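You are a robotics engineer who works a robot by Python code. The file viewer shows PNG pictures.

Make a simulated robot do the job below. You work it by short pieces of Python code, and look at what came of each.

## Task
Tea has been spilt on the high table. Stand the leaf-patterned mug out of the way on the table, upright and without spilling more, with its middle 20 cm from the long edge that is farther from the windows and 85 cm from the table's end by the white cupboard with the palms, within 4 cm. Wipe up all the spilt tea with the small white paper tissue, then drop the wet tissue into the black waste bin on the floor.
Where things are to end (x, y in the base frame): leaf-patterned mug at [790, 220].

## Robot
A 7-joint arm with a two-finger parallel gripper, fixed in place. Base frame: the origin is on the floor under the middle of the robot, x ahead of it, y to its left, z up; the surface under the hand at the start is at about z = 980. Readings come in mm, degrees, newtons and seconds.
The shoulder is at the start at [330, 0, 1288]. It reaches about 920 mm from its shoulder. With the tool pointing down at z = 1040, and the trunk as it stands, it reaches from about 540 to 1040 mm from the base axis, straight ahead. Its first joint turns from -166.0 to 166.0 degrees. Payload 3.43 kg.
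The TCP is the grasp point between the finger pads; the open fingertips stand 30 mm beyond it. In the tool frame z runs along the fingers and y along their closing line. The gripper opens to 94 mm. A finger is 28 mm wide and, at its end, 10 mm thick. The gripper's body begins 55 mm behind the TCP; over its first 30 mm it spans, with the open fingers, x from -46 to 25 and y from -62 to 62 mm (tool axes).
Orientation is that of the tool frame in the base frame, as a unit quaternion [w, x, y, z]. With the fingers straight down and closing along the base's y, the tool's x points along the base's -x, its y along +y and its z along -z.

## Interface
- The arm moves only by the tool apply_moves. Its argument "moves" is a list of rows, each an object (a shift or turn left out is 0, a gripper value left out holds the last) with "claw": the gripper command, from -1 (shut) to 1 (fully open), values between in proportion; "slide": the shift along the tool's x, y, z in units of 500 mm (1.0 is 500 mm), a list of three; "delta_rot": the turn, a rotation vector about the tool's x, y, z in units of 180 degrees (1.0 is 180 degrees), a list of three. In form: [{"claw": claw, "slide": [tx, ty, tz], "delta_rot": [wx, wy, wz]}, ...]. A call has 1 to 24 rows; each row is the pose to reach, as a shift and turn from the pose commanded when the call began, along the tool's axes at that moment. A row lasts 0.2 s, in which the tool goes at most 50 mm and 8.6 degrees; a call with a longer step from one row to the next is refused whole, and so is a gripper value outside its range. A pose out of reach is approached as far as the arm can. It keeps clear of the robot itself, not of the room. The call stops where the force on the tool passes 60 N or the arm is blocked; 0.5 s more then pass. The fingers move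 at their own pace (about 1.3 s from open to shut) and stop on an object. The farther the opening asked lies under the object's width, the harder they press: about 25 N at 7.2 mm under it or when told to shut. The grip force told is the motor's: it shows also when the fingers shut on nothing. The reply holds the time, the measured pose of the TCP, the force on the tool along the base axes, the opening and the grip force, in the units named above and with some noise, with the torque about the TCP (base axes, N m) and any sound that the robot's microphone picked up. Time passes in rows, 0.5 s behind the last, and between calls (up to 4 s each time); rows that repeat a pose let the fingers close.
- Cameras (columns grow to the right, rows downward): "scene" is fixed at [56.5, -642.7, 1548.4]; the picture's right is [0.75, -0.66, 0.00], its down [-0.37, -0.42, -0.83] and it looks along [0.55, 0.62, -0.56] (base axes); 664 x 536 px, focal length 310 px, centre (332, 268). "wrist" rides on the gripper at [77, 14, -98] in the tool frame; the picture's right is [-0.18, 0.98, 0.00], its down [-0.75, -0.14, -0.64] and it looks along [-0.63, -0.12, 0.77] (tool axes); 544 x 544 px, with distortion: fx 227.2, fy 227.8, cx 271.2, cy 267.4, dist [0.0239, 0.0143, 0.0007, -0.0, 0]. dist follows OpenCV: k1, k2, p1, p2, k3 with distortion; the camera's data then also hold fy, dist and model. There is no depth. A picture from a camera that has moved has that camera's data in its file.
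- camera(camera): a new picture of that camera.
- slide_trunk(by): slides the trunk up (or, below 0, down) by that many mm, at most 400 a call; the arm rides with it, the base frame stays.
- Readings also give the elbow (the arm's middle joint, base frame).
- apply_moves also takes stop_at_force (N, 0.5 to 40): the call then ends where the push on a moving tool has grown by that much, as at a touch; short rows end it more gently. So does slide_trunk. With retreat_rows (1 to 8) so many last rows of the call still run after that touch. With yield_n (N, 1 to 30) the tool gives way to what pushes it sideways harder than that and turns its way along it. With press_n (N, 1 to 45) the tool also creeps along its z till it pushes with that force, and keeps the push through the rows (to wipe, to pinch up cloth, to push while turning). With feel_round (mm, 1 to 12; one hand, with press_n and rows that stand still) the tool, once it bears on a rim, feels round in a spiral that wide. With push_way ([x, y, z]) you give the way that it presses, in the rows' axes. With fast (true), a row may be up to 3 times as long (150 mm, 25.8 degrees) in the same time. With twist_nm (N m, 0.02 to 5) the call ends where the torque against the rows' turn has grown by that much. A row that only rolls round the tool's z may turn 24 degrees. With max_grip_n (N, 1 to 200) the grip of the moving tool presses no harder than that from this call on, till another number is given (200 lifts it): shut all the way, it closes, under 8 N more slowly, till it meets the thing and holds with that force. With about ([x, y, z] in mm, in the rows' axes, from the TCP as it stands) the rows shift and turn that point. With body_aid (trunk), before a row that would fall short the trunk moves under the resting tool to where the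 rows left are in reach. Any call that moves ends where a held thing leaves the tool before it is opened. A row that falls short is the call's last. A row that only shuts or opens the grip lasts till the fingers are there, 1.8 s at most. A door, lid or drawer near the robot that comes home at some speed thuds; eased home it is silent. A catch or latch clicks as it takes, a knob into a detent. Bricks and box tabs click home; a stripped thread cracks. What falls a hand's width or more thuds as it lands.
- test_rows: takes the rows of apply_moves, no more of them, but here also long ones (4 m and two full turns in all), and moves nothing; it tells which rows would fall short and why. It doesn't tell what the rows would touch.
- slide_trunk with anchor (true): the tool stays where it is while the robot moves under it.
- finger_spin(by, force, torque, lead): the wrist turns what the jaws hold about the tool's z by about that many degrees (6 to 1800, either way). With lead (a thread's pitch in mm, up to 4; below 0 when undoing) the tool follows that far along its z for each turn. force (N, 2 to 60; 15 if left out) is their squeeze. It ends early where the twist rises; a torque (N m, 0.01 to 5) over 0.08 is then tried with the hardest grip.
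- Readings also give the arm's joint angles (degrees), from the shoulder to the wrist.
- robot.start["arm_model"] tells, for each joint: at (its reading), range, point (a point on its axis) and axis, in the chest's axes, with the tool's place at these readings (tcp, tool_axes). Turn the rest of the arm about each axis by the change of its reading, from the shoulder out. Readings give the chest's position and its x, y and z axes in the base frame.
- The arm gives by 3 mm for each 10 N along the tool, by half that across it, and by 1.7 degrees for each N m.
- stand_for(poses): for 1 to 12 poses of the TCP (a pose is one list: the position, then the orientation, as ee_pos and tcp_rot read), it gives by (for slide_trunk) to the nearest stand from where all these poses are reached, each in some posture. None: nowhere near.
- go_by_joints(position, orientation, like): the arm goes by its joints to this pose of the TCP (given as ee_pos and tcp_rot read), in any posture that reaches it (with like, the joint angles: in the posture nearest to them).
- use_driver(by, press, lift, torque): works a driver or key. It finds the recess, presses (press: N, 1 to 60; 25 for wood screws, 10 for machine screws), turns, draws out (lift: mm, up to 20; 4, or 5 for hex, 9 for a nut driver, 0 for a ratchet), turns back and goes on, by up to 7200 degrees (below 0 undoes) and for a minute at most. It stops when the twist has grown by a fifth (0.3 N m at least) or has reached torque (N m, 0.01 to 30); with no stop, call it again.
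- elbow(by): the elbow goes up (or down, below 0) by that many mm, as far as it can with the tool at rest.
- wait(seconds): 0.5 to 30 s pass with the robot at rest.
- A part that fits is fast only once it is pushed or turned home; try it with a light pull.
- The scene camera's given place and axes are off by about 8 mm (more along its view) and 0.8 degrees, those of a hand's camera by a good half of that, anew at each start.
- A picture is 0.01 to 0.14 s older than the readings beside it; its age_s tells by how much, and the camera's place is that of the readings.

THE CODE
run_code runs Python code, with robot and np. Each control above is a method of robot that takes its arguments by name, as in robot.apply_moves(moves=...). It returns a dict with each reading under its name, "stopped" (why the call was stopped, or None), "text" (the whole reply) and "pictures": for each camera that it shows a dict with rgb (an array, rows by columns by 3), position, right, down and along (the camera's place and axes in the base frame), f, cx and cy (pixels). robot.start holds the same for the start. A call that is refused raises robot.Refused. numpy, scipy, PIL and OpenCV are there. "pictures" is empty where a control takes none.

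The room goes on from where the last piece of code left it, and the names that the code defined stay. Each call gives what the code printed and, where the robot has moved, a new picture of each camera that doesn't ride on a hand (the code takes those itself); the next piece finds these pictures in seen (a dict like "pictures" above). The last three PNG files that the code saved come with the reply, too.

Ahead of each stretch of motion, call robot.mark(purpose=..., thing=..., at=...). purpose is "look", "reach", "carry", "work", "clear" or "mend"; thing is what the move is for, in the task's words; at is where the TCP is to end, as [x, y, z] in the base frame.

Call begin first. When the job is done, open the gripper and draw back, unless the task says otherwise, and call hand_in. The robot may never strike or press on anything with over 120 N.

Request:
begin()

```text
The code runs in /workdir/runs/start0.
clock: 0.0
ee_pos: [620.1, 212.7, 1280.8]
tcp_rot: [0.0, 0.0, 1.0, 0.0]
wrist_force: [-0.3, 0.4, -0.4]
torque: [0.01, -0.01, -0.01]
grip_width: 94.1
finger_force: 0.1
joint angles: [17.3, 96.2, -62.2, 110.5, -73.3, 113.4, -81.8]
elbow: [688.8, -77.6, 1345.4]
trunk travel left (down, up): [-483.0, 127.0]
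chest position: [330.7, -0.2, 1287.6]
chest axes: [[1.0, -0.0002, -0.0002], [0.0002, 1.0, 0.0], [0.0002, 0.0, 1.0]]
at 0 s; pictures: scene
```

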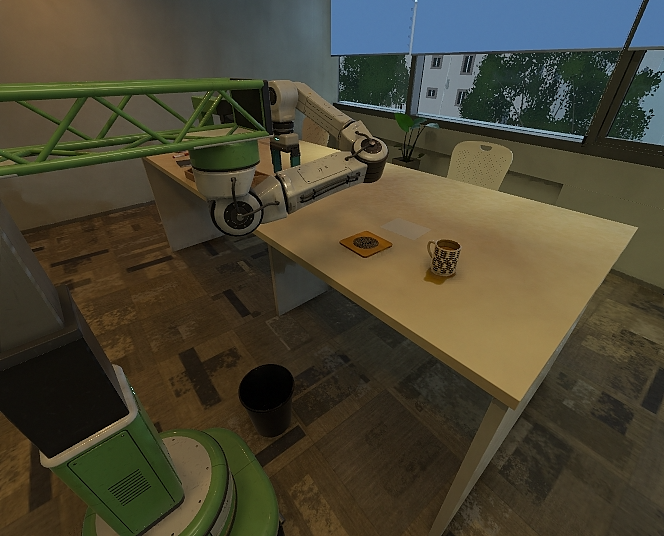

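```python
import json
from PIL import Image
s=robot.start
print(s.keys())
print(s['arm_model'])
for k,v in s['pictures'].items():
    print(k,{a:(b if a!='rgb' else b.shape) for a,b in v.items()})
sc=robot.camera(camera='scene')['pictures']['scene']
wr=robot.camera(camera='wrist')['pictures']['wrist']
print({a:(b if a!='rgb' else b.shape) for a,b in wr.items()})
Image.fromarray(sc['rgb']).resize((1328,1072),Image.LANCZOS).save('scene.png')
Image.fromarray(sc['rgb']).crop((320,190,500,310)).resize((1260,840),Image.BICUBIC).save('crop.png')
Image.fromarray(wr['rgb']).resize((1088,1088),Image.LANCZOS).save('wrist.png')
```

```text
dict_keys(['stopped', 'text', 'clock', 'ee_pos', 'tcp_rot', 'wrist_force', 'torque', 'grip_width', 'finger_force', 'joint angles', 'elbow', 'trunk travel left (down, up)', 'chest position', 'chest axes', 'pictures', 'arm_model'])
{'at': [17.26, 96.22, -62.18, 110.48, -73.3, 113.35, -81.77], 'range': [[-164.0, 164.0], [-66.0, 124.0], [-147.0, 147.0], [2.0, 147.0], [-164.0, 164.0], [-115.0, 115.0], [-172.0, 172.0]], 'point': [[-0.3, -0.1, 100.3], [-0.3, -0.1, 0.3], [105.4, -32.9, 12.4], [360.0, -77.2, 57.9], [382.3, 19.3, 109.6], [288.9, 213.3, 198.4], [288.9, 213.3, 128.4]], 'axis': [[0.0002, 0.0, -1.0], [-0.2967, -0.955, -0.0001], [0.9493, -0.2949, 0.1085], [-0.2301, -0.4173, 0.8792], [-0.1316, 0.9084, 0.3968], [-0.9897, -0.1433, -0.0001], [0.0001, 0.0004, -1.0]], 'slides': [False, False, False, False, False, False, False], 'tcp': [288.9, 213.4, -6.6], 'tool_axes': [[-1.0, -0.0002, -0.0001], [-0.0002, 1.0, 0.0004], [0.0001, 0.0004, -1.0]]}
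scene {'position': array([  56.5, -642.7, 1548.4]), 'right': array([ 0.7474, -0.6644,  0.    ]), 'down': array([-0.3722, -0.4187, -0.8284]), 'along': array([ 0.5504,  0.6191, -0.5602]), 'f': 309.9, 'cx': 332.0, 'cy': 268.0, 'age_s': 0.119, 'rgb': (536, 664, 3)}
wrist {'position': array([ 543.5,  228.1, 1379.1]), 'right': array([1.830e-01, 9.831e-01, 3.000e-04]), 'down': array([ 0.7535, -0.1405,  0.6423]), 'along': array([ 0.6315, -0.1172, -0.7665]), 'f': 227.2, 'cx': 271.2, 'cy': 267.4, 'fy': 227.8, 'dist': array([ 0.0239,  0.0143,  0.0007, -0.    ,  0.    ]), 'model': 'radial', 'age_s': 0.114, 'rgb': (544, 544, 3)}
{'position': array([ 543.5,  228.1, 1379.1]), 'right': array([1.830e-01, 9.831e-01, 3.000e-04]), 'down': array([ 0.7535, -0.1405,  0.6423]), 'along': array([ 0.6315, -0.1172, -0.7665]), 'f': 227.2, 'cx': 271.2, 'cy': 267.4, 'fy': 227.8, 'dist': array([ 0.0239,  0.0143,  0.0007, -0.    ,  0.    ]), 'model': 'radial', 'age_s': 0.114, 'rgb': (544, 544, 3)}
at 0 s; pictures: scene.png, crop.png, wrist.png
```

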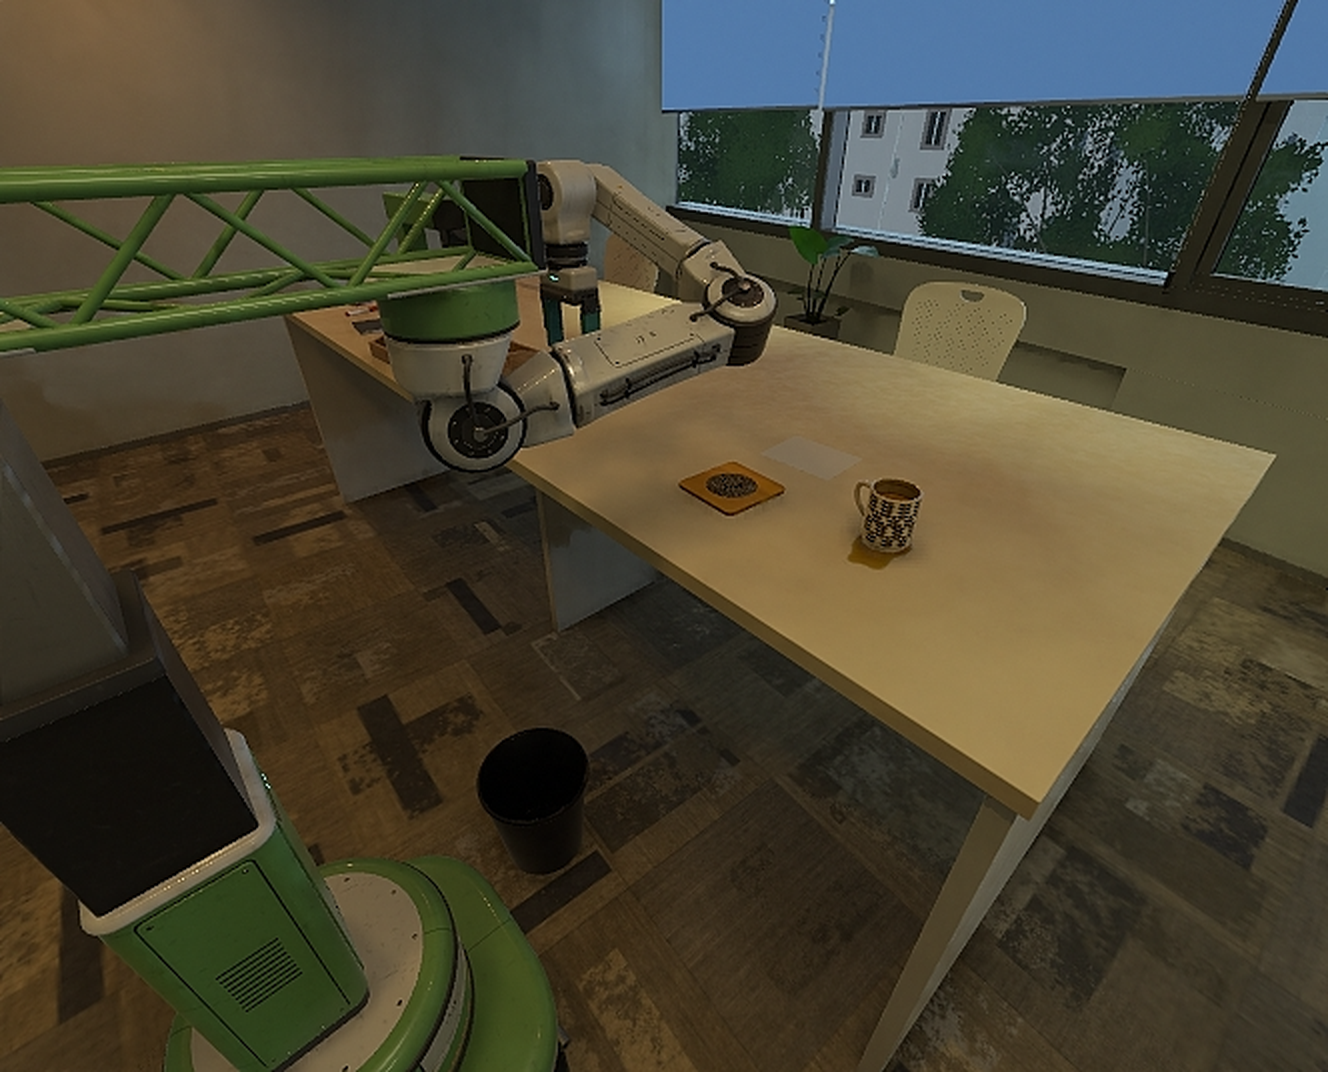

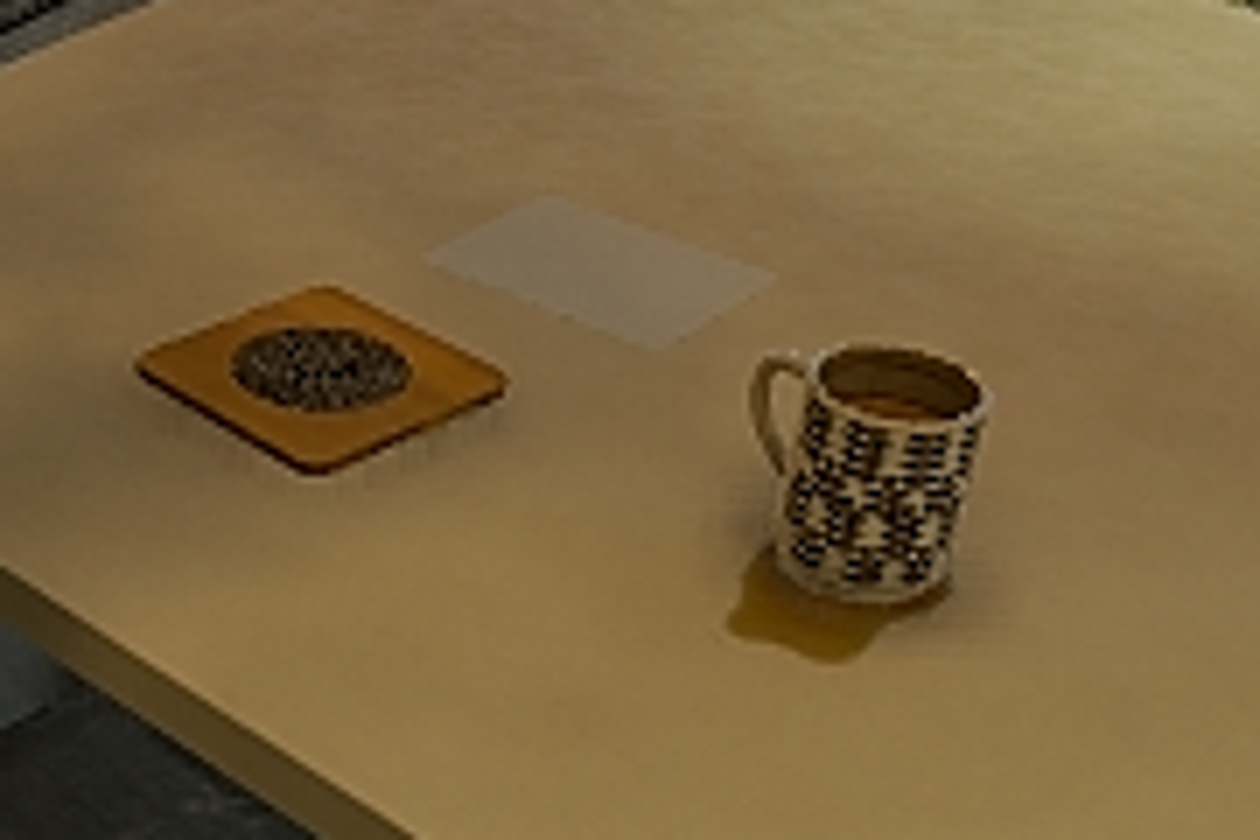

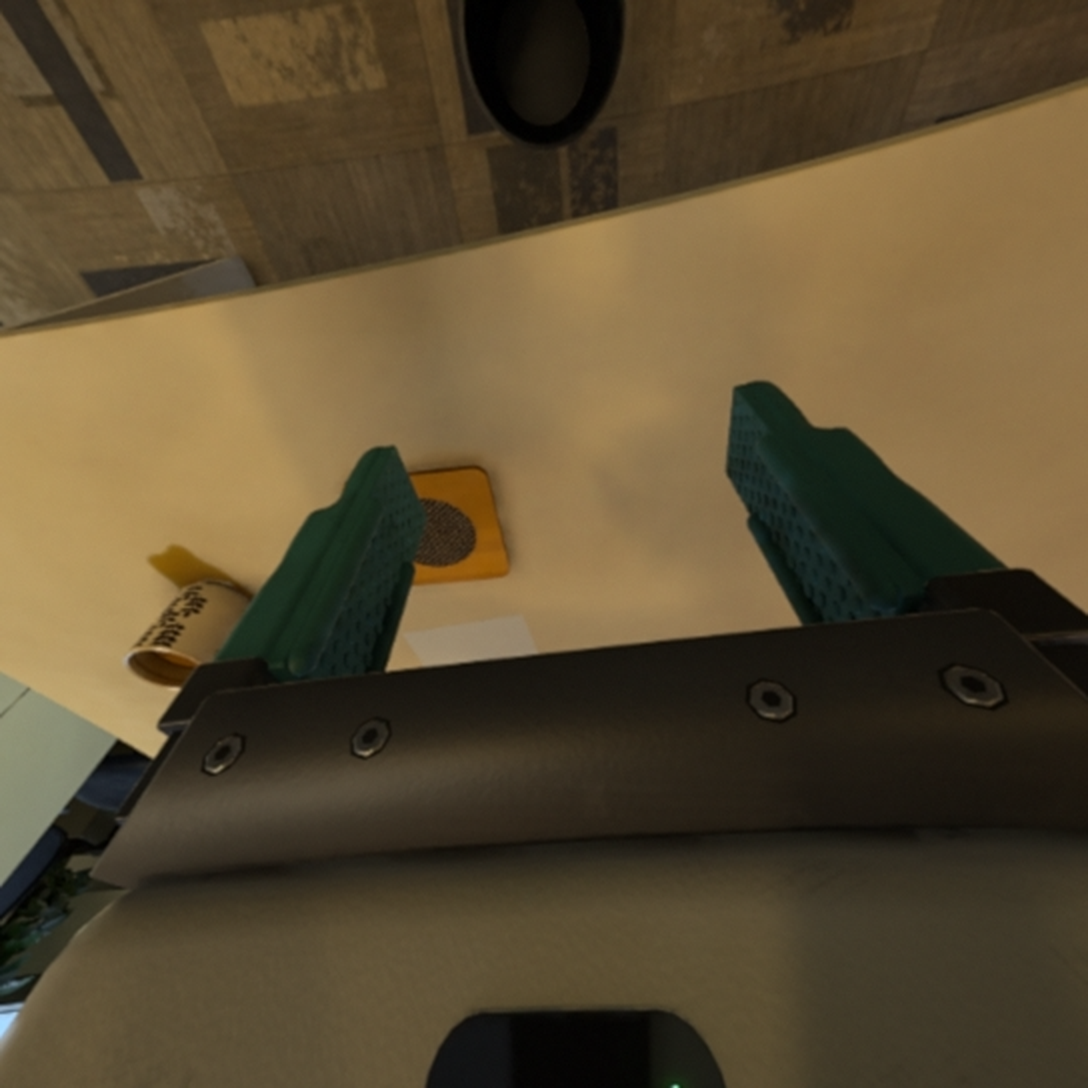

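```python
import cv2
from scipy.spatial.transform import Rotation as R, Slerp
np.set_printoptions(precision=1,suppress=True,linewidth=150)
def ray(c,u,v):
    if 'dist' in c:
        K=np.array([[c['f'],0,c['cx']],[0,c['fy'],c['cy']],[0,0,1]])
        x,y=cv2.undistortPointsIter(np.array([[[u,v]]],float),K,np.array(c['dist'],float),None,None,(3,100,1e-9))[0,0]
    else:
        x,y=(u-c['cx'])/c['f'],(v-c['cy'])/c['f']
    d=np.array(c['along'])+x*np.array(c['right'])+y*np.array(c['down'])
    return np.array(c['position'],float),d/np.linalg.norm(d)
def onz(c,u,v,z):
    p,d=ray(c,u,v); return p+d*(z-p[2])/d[2]
def proj(c,P):
    P=np.atleast_2d(P)-c['position']
    X=np.stack([P@c['right'],P@c['down'],P@c['along']],1)
    K=np.array([[c['f'],0,c['cx']],[0,c.get('fy',c['f']),c['cy']],[0,0,1]])
    return cv2.projectPoints(X,np.zeros(3),np.zeros(3),K,np.array(c.get('dist',np.zeros(5)),float))[0][:,0]
def tri(*rs):
    A=np.zeros((3,3));b=np.zeros(3)
    for p,d in rs:
        M=np.eye(3)-np.outer(d,d);A+=M;b+=M@p
    X=np.linalg.solve(A,b)
    return X,[np.linalg.norm(np.cross(X-p,d)) for p,d in rs]
def cr(u,v): return 320+(u+.5)/7-.5,190+(v+.5)/7-.5
print('table corners',[onz(sc,u/2,v/2,980) for u,v in [(1037,803),(1276,455),(513,459)]])
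print('coaster',[onz(sc,*cr(u,v),985) for u,v in [(130,362),(322,283),(515,382),(318,470)]])
print('tissue',[onz(sc,*cr(u,v),980) for u,v in [(424,259),(551,194),(779,274),(655,351)]])
print('spill',[onz(sc,*cr(u,v),980) for u,v in [(727,625),(835,663),(760,552),(950,590),(890,625)]])
print('mug base front',onz(sc,*cr(860,603),980))
print('tri coaster far-left', tri(ray(sc,*cr(322,286)),ray(wr,508/2,574/2)))
print('tri coaster near-left', tri(ray(sc,*cr(135,362)),ray(wr,484/2,468/2)))
print('tri tissue', tri(ray(sc,*cr(424,259)),ray(wr,522/2,616/2)))
print('tri tissue', tri(ray(sc,*cr(655,351)),ray(wr,405/2,634/2)))
print('tri spill', tri(ray(sc,*cr(730,625)),ray(wr,174/2,545/2)))
print('tri mug rim', tri(ray(sc,*cr(900,383)),ray(wr,168/2,666/2)))
print('table edge wrist',[onz(wr,u/2,v/2,980) for u,v in [(0,338),(256,293),(560,228),(1080,88)]])
for z in [1060,1070,1080,1090]:
    print(z,[onz(sc,*cr(u,v),z) for u,v in [(900,383),(812,372),(990,397),(765,358)]])
for z in [0,250,300,350]:
    print('bin',z,[onz(sc,u/2,v/2,z) for u,v in [(533,775),(478,782),(588,768),(545,850)]],onz(wr,545/2,143/2,z))
```

```text
table corners [array([ 577. , -618.6,  980. ]), array([1738.1, -620.3,  980. ]), array([571.8, 392.7, 980. ])]
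coaster [array([745. ,  97.3, 985. ]), array([888.2,  92.5, 985. ]), array([881. , -52.3, 985. ]), array([740.6, -43.6, 985. ])]
tissue [array([962.3,  80.5, 980. ]), array([1088.8,   87.5,  980. ]), array([1100.4,  -68. ,  980. ]), array([971.5, -75.7, 980. ])]
spill [array([ 787.6, -248.7,  980. ]), array([ 798.9, -296.2,  980. ]), array([ 848.1, -225.1,  980. ]), array([ 886.3, -300.3,  980. ]), array([ 841.8, -296.9,  980. ])]
mug base front [ 846.7 -278.7  980. ]
tri coaster far-left (array([922.6, 115.1, 970.7]), [np.float64(9.411623666006374), np.float64(9.411623666006202)])
tri coaster near-left (array([777.7, 123.1, 965.3]), [np.float64(4.610669382058083), np.float64(4.610669382058186)])
tri tissue (array([1012.2,  113. ,  961.3]), [np.float64(10.933541061154699), np.float64(10.93354106115481)])
tri tissue (array([1012.9,  -55.7,  967. ]), [np.float64(10.90386537891438), np.float64(10.903865378914343)])
tri spill (array([ 803.7, -245.6,  976.9]), [np.float64(7.082508952182533), np.float64(7.0825089521826445)])
tri mug rim (array([ 893.9, -253.7, 1073.3]), [np.float64(8.033058453097112), np.float64(8.033058453097215)])
table edge wrist [array([ 589.7, -223.7,  980. ]), array([589.4,  -7.9, 980. ]), array([589.3, 232.7, 980. ]), array([589.9, 545.6, 980. ])]
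1060 [array([ 900.9, -247.4, 1060. ]), array([ 880. , -215.2, 1060. ]), array([ 919.8, -281. , 1060. ]), array([ 875.2, -193.3, 1060. ])]
1070 [array([ 883.7, -255.5, 1070. ]), array([ 863.1, -223.9, 1070. ]), array([ 902.1, -288.4, 1070. ]), array([ 858.4, -202.5, 1070. ])]
1080 [array([ 866.4, -263.6, 1080. ]), array([ 846.2, -232.7, 1080. ]), array([ 884.4, -295.8, 1080. ]), array([ 841.6, -211.7, 1080. ])]
1090 [array([ 849.1, -271.7, 1090. ]), array([ 829.4, -241.4, 1090. ]), array([ 866.8, -303.2, 1090. ]), array([ 824.9, -220.9, 1090. ])]
bin 0 [array([494.6, 410.1,   0. ]), array([367.2, 493.4,   0. ]), array([624.8, 324.9,   0. ]), array([401.5, 202. ,   0. ])] [542.1 234.9   0. ]
bin 250 [array([423.9, 240.1, 250. ]), array([317., 310., 250.]), array([533.1, 168.7, 250. ]), array([345.8,  65.6, 250. ])] [542.4 233.7 250. ]
bin 300 [array([409.8, 206.1, 300. ]), array([307. , 273.3, 300. ]), array([514.7, 137.4, 300. ]), array([334.7,  38.3, 300. ])] [542.4 233.5 300. ]
bin 350 [array([395.6, 172.1, 350. ]), array([297. , 236.6, 350. ]), array([496.4, 106.2, 350. ]), array([323.5,  11.1, 350. ])] [542.5 233.2 350. ]
at 0 s; pictures: none, as the robot has not moved
```

```python
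def shot(cam,n=6):
    ps=[robot.camera(camera=cam)['pictures'][cam] for _ in range(n)]
    c=dict(ps[-1]); c['rgb']=np.mean([p['rgb'].astype(float) for p in ps],0)
    for k in ['position','right','down','along']: c[k]=np.mean([p[k] for p in ps],0)
    return c
def zoom(c,box,k,name,gain=1.0,pts=None,gamma=1.0):
    x0,y0,x1,y1=box
    a=np.clip(255*(np.clip(c['rgb'][y0:y1,x0:x1]*gain,0,255)/255.)**gamma,0,255).astype(np.uint8)
    a=cv2.resize(a,None,fx=k,fy=k,interpolation=cv2.INTER_CUBIC)
    if pts is not None:
        for u,v in pts:
            cv2.circle(a,(int(round((u-x0+.5)*k-.5)),int(round((v-y0+.5)*k-.5))),1,(255,0,0),-1)
    Image.fromarray(a).save(name)
    return lambda u,v:(x0+(u+.5)/k-.5,y0+(v+.5)/k-.5)
sc0=shot('scene');wr0=shot('wrist')
z1=zoom(sc0,(410,228,475,293),16,'a.png',1.4)
z2=zoom(wr0,(50,215,290,355),5,'b.png',1.3)
z3=zoom(sc0,(160,345,320,505),7,'c.png',1.5,gamma=0.6)
```

```text
at 0 s; pictures: a.png, b.png, c.png
```

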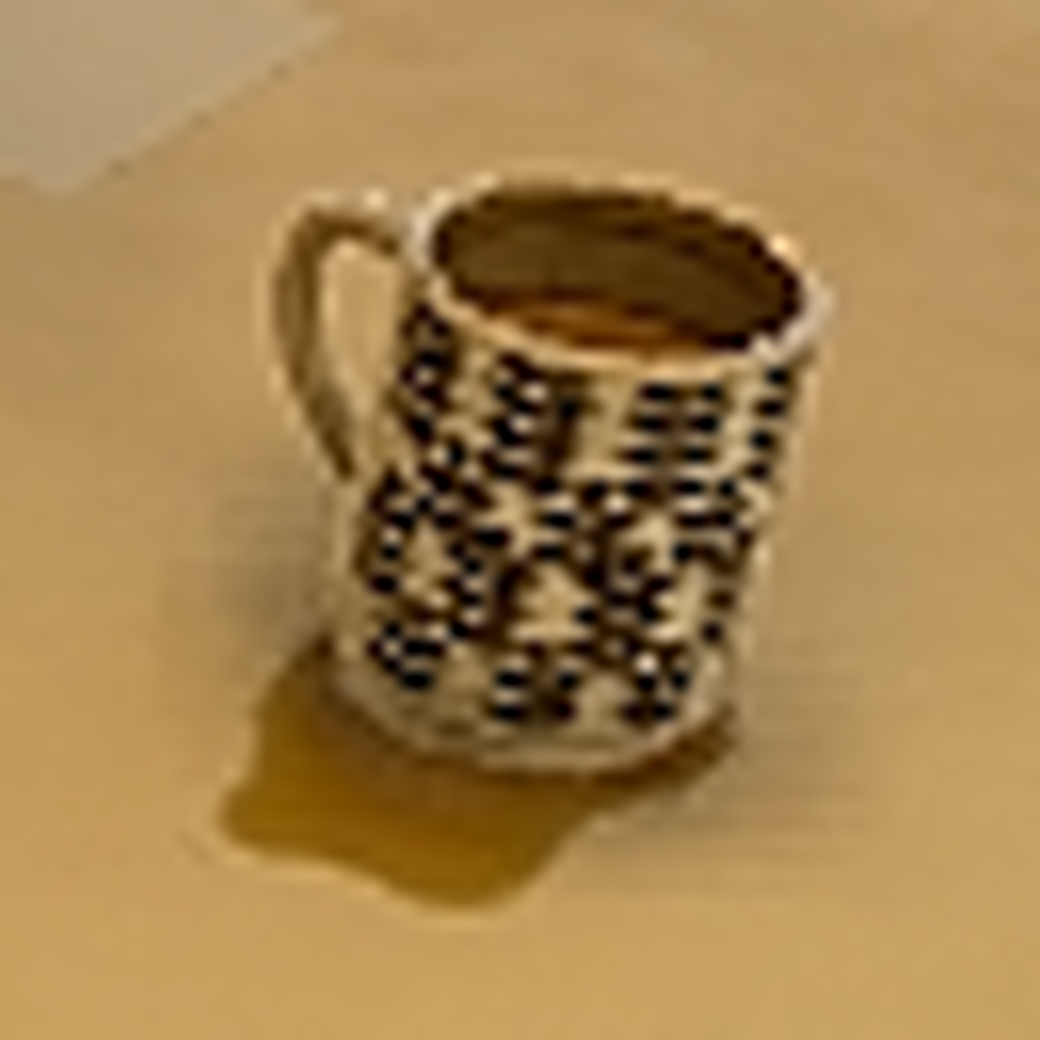

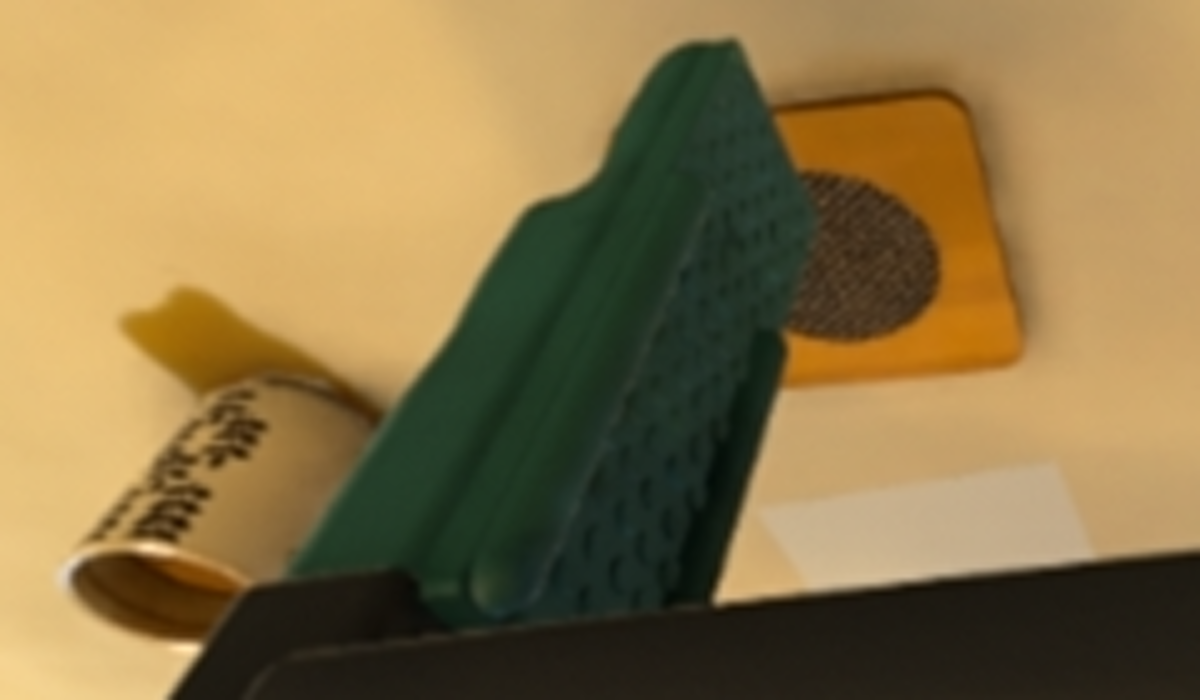

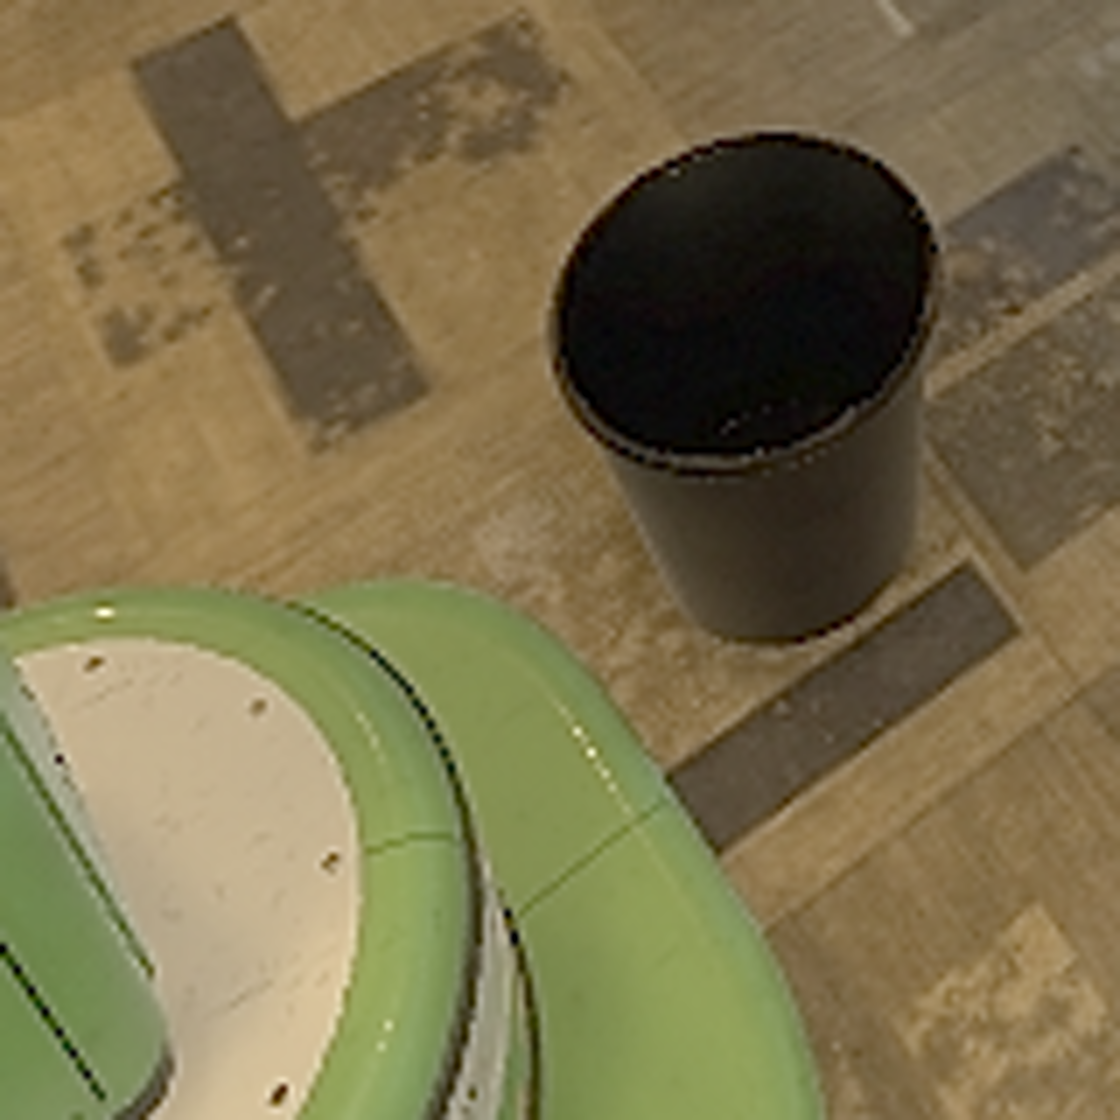

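```python
def Rq(q): return R.from_quat([q[1],q[2],q[3],q[0]])
def qR(r): x,y,z,w=r.as_quat(); return [float(w),float(x),float(y),float(z)]
DOWN=Rq([0,0,1,0])
def Y(a): return R.from_euler('z',a,degrees=True)*DOWN
st={'p':np.array(s['ee_pos'],float),'r':Rq(s['tcp_rot']),'last':s}
def rows_of(poses,p0=None,r0=None):
    p0=st['p'] if p0 is None else p0; r0=st['r'] if r0 is None else r0
    out=[]
    for ps in poses:
        p,r=ps[0],ps[1]
        row={'slide':(r0.inv().apply(np.array(p)-p0)/500).tolist(),'delta_rot':((r0.inv()*r).as_rotvec()/np.pi).tolist()}
        if len(ps)>2 and ps[2] is not None: row['claw']=float(ps[2])
        out.append(row)
    return out
def run(poses,**kw):
    o=robot.apply_moves(moves=rows_of(poses),**kw)
    st['last']=o
    if o['stopped'] or 'press_n' in kw or np.linalg.norm(np.array(o['ee_pos'])-poses[-1][0])>4:
        st['p']=np.array(o['ee_pos'],float); st['r']=Rq(o['tcp_rot'])
    else:
        st['p']=np.array(poses[-1][0],float); st['r']=poses[-1][1]
    print(o['text']); return o
from scipy.special import comb
def bez(ctrl,r1,n=None,vmax=42,wmax=7.5,claw=None,p0=None,r0=None,rspan=(0,1)):
    p0=st['p'] if p0 is None else p0; r0=st['r'] if r0 is None else r0
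    C=np.array([p0]+[np.array(c,float) for c in ctrl]); m=len(C)-1
    t=np.linspace(0,1,400)
    P=sum(comb(m,i)*(t**i*(1-t)**(m-i))[:,None]*C[i] for i in range(m+1))
    L=np.r_[0,np.cumsum(np.linalg.norm(np.diff(P,axis=0),axis=1))]+1e-9*t
    rv=(r1*r0.inv()).as_rotvec()
    def make(n):
        u=np.linspace(0,1,1001); v=np.clip(np.minimum(u,1-u)/0.3,0.0,1); v=0.12+np.sin(v*np.pi/2); S=np.cumsum(v); S=(S-S[0])/(S[-1]-S[0])
        ss=np.interp(np.arange(1,n+1)/n,u,S)
        return [(np.array([np.interp(x*L[-1],L,P[:,k]) for k in range(3)]),R.from_rotvec(rv*np.clip((x-rspan[0])/(rspan[1]-rspan[0]),0,1))*r0,claw) for x in ss]
    if n: return make(n)
    for n in range(2,200):
        ps=make(n); q=[(p0,r0)]+ps
        if all(np.linalg.norm(b[0]-a[0])<=vmax and np.degrees((b[1]*a[1].inv()).magnitude())<=wmax for a,b in zip(q,q[1:])): return ps
AM=s['arm_model']
def fk(q,chest=(330.7,-0.2,1287.6)):
    T=np.eye(4); pts=[]
    for i in range(7):
        a=np.array(AM['axis'][i]);a=a/np.linalg.norm(a);p=np.array(AM['point'][i])
        pts.append(T[:3,:3]@p+T[:3,3]+chest)
        M=np.eye(4);M[:3,:3]=R.from_rotvec(a*np.radians(q[i]-AM['at'][i])).as_matrix();M[:3,3]=p-M[:3,:3]@p
        T=T@M
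    return T[:3,:3]@AM['tcp']+T[:3,3]+chest,R.from_matrix(T[:3,:3]@np.array(AM['tool_axes']).T),np.array(pts)
path=bez([[760,0,1285],[888,-235,1200]],Y(-85))
print(len(path))
print(robot.test_rows(moves=rows_of(path+[([890,-260,1055],Y(-90)),([890,-260,1120],Y(-90)),([790,220,1120],Y(-90)),([790,220,1055],Y(-90))]))['text'])
for P in ([1045,15,1010],[1000,15,1010],[850,-270,1010],[430,215,500],[430,215,400]):
  for y in (0,-90,90):
    print(P,y,robot.stand_for(poses=[P+qR(Y(y))])['text'])
```

```text
16
every row is in reach
[1045, 15, 1010] 0 by: None
[1045, 15, 1010] -90 by: None
[1045, 15, 1010] 90 by: None
[1000, 15, 1010] 0 by: 0.0
[1000, 15, 1010] -90 by: 0.0
[1000, 15, 1010] 90 by: 0.0
[850, -270, 1010] 0 by: 0.0
[850, -270, 1010] -90 by: 0.0
[850, -270, 1010] 90 by: 0.0
[430, 215, 500] 0 by: -100.0
[430, 215, 500] -90 by: -100.0
[430, 215, 500] 90 by: -100.0
[430, 215, 400] 0 by: -200.0
[430, 215, 400] -90 by: -200.0
[430, 215, 400] 90 by: -200.0
at 0 s; pictures: scene
```

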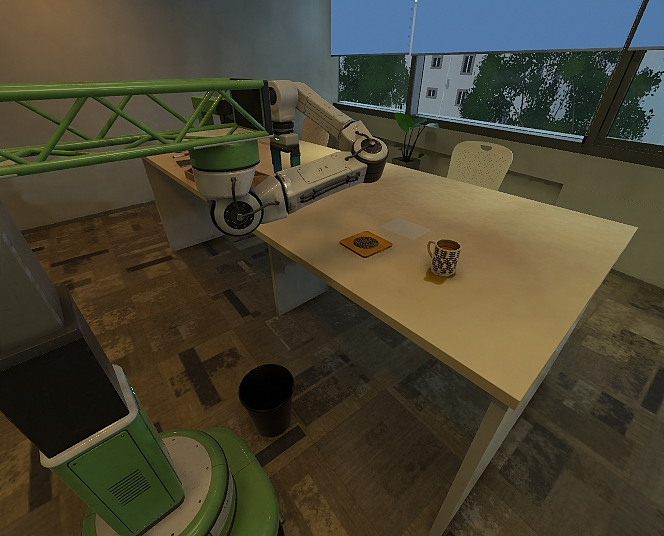

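```python
robot.mark(purpose='reach',thing='leaf-patterned mug',at=[890,-260,1055])
path=bez([[760,0,1285],[888,-250,1270],[888,-255,1160]],Y(-85),claw=1,rspan=(0,0.9))
print(len(path))
o=run(path)
wr1=shot('wrist'); sc1=shot('scene')
zoom(wr1,(0,0,544,544),2,'a.png',1.2)
```

```text
18
clock: 4.8
ee_pos: [887.5, -253.4, 1160.4]
tcp_rot: [0.001, 0.675, 0.738, 0.001]
wrist_force: [-0.3, 1.0, 0.5]
torque: [-0.03, 0.02, -0.01]
grip_width: 94.1
finger_force: 0.1
joint angles: [57.4, 97.3, -89.0, 58.5, -84.3, 94.5, -93.6]
elbow: [559.9, -289.1, 1334.6]
joints allow a turn about the tool's z of: [270.0, -70.0]
trunk travel left (down, up): [-483.0, 127.0]
chest position: [330.7, -0.3, 1287.5]
chest axes: [[1.0, 0.0, -0.0002], [0.0, 1.0, 0.0001], [0.0002, -0.0001, 1.0]]
at 5 s; pictures: scene, a.png
```

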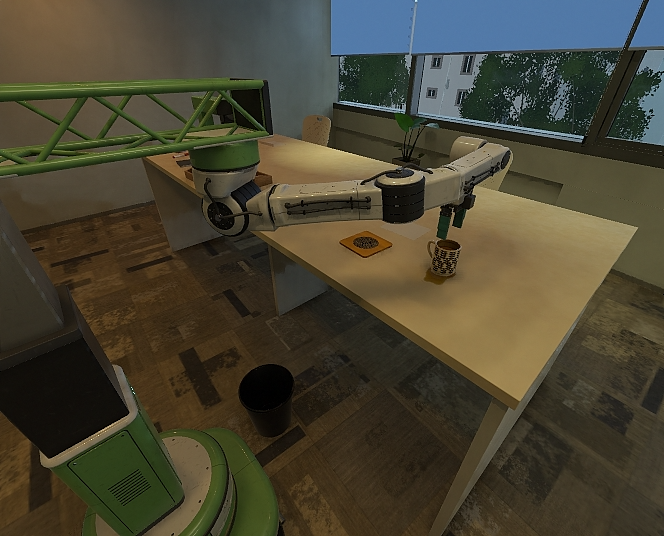

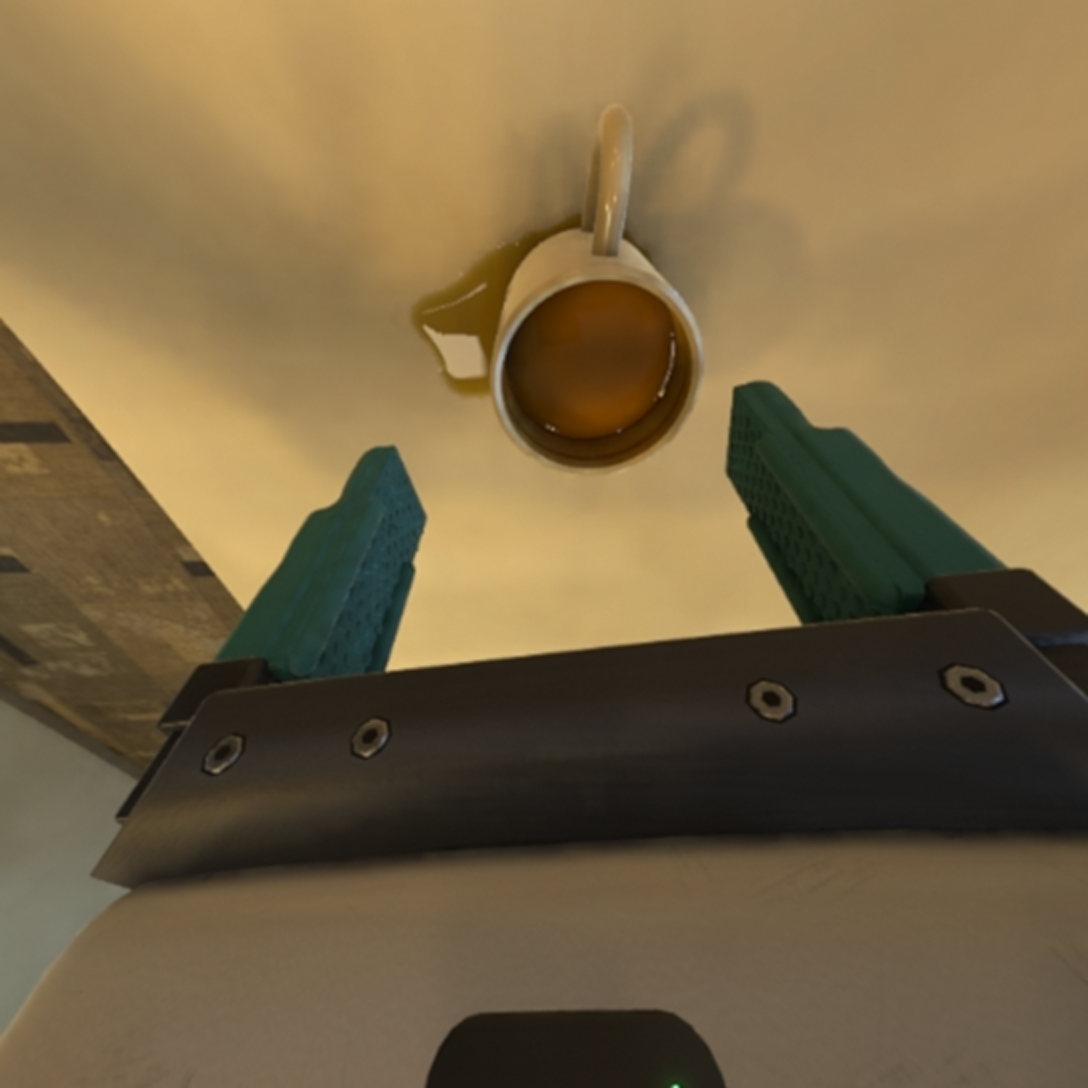

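```python
z4=zoom(wr1,(190,40,390,250),5,'a.png',1.3)
tp=np.array(robot.camera(camera='wrist')['ee_pos']) if 'ee_pos' in robot.camera(camera='wrist') else np.array(o['ee_pos'])
print(tp,wr1['position'])
tips=np.array([[x,y,30] for x in(-14,-10,0,10,14) for y in(-47,47)])
pp=proj(wr1,tp+Rq(o['tcp_rot']).apply(tips))
z5=zoom(wr1,(160,170,400,300),5,'b.png',1.5,pts=pp)
z6=zoom(sc1,(420,180,490,290),10,'c.png',1.5,pts=proj(sc1,tp+Rq(o['tcp_rot']).apply(tips)))
```

```text
[ 887.5 -253.4 1160.4] [ 894.7 -175.6 1258.5]
at 5 s; pictures: a.png, b.png, c.png
```

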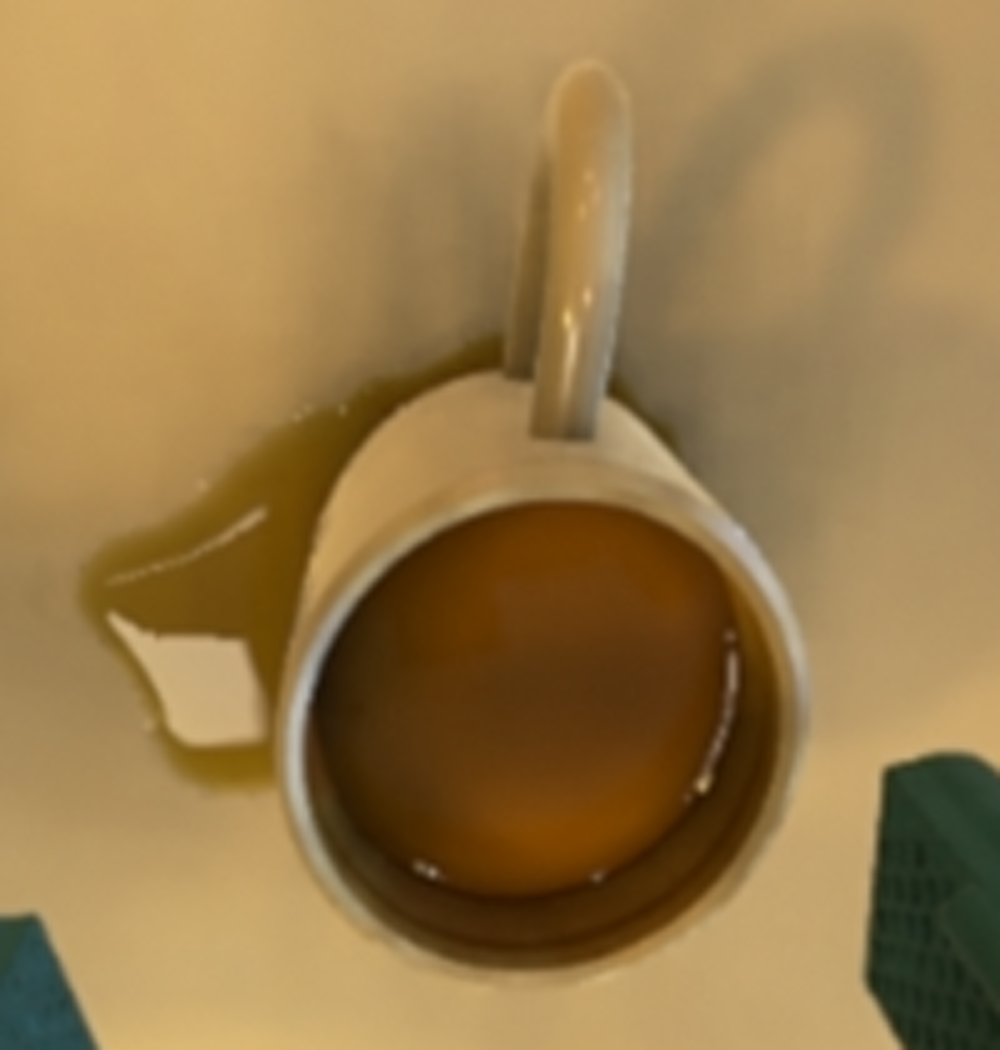

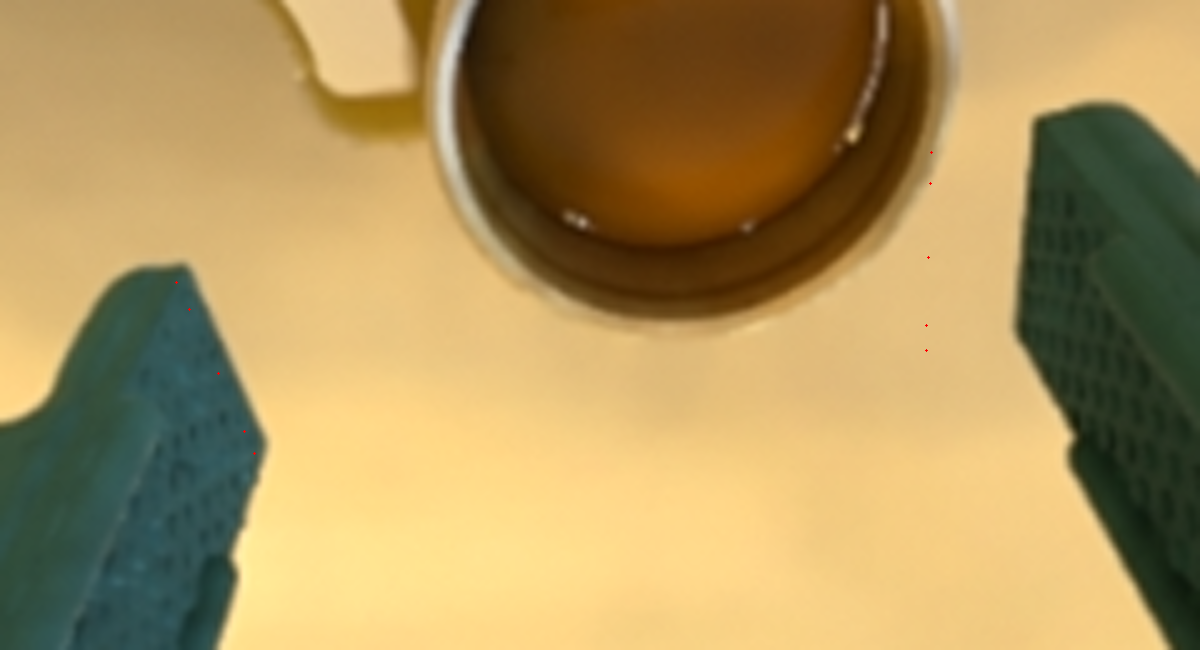

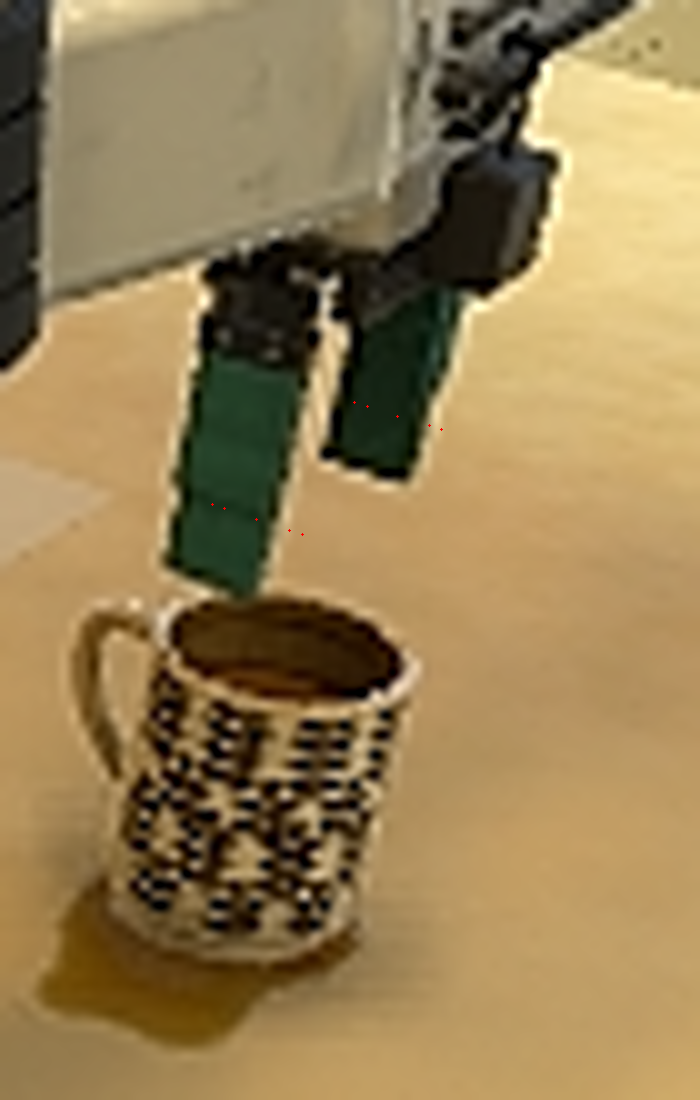

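```python
z7=zoom(wr1,(70,270,544,420),3,'a.png',1.6,gamma=0.8)
z8=zoom(wr0,(0,0,544,180),3,'b.png',1.4,gamma=0.8)
z9=zoom(sc0,(160,250,440,480),5,'c.png',1.6,gamma=0.7)
def edgepts(c,p0,p1,n=14,w=5):
    from scipy.ndimage import map_coordinates,gaussian_filter
    g=gaussian_filter(c['rgb'].mean(2),0.7); p0=np.array(p0,float);p1=np.array(p1,float)
    d=(p1-p0)/np.linalg.norm(p1-p0); nn=np.array([-d[1],d[0]]); out=[]
    for t in np.linspace(0,1,n):
        q=p0+t*(p1-p0); ts=np.arange(-w,w,0.1)
        pr=np.mean([map_coordinates(g,[(q+k*d)[1]+ts*nn[1],(q+k*d)[0]+ts*nn[0]],order=3) for k in(-2,-1,0,1,2)],0)
        i=np.argmax(np.abs(np.gradient(pr))); out.append(q+ts[i]*nn)
    return np.array(out)
eS_near=edgepts(sc0,(270,238.5),(510,396),w=3)
eS_end=edgepts(sc0,(524,394),(634,233),w=3)
eS_far=edgepts(sc0,(395,165),(630,225.5),w=3)
eW0=edgepts(wr0,(6,167),(538,45),w=7)
eW1=edgepts(wr1,(4,164),(116,298),w=5,n=8)
for nm,c,e,k in [('near',sc0,eS_near,0),('end',sc0,eS_end,1),('far',sc0,eS_far,0),('w0',wr0,eW0,0),('w1',wr1,eW1,0)]:
    print(nm,np.array([onz(c,*p,980)[k] for p in e]))
```

```text
near [574.3 574.8 575.7 576.1 576.5 576.8 577.  577.6 577.9 578.4 578.6 578.7 579.1 579.3]
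end [-619.4 -619.1 -619.2 -619.2 -619.2 -619.2 -619.5 -619.3 -620.1 -621.6 -621.  -620.9 -621.3 -619.6]
far [1719.6 1720.9 1723.8 1726.5 1729.  1729.8 1733.5 1734.  1734.5 1737.7 1739.4 1739.7 1742.5 1742.7]
w0 [588.9 588.9 589.  588.8 585.  585.2 585.2 585.3 585.5 585.5 585.6 589.6 585.8 585.6]
w1 [587.1 593.5 593.6 593.3 593.4 593.4 593.2 593.5]
at 5 s; pictures: a.png, b.png, c.png
```

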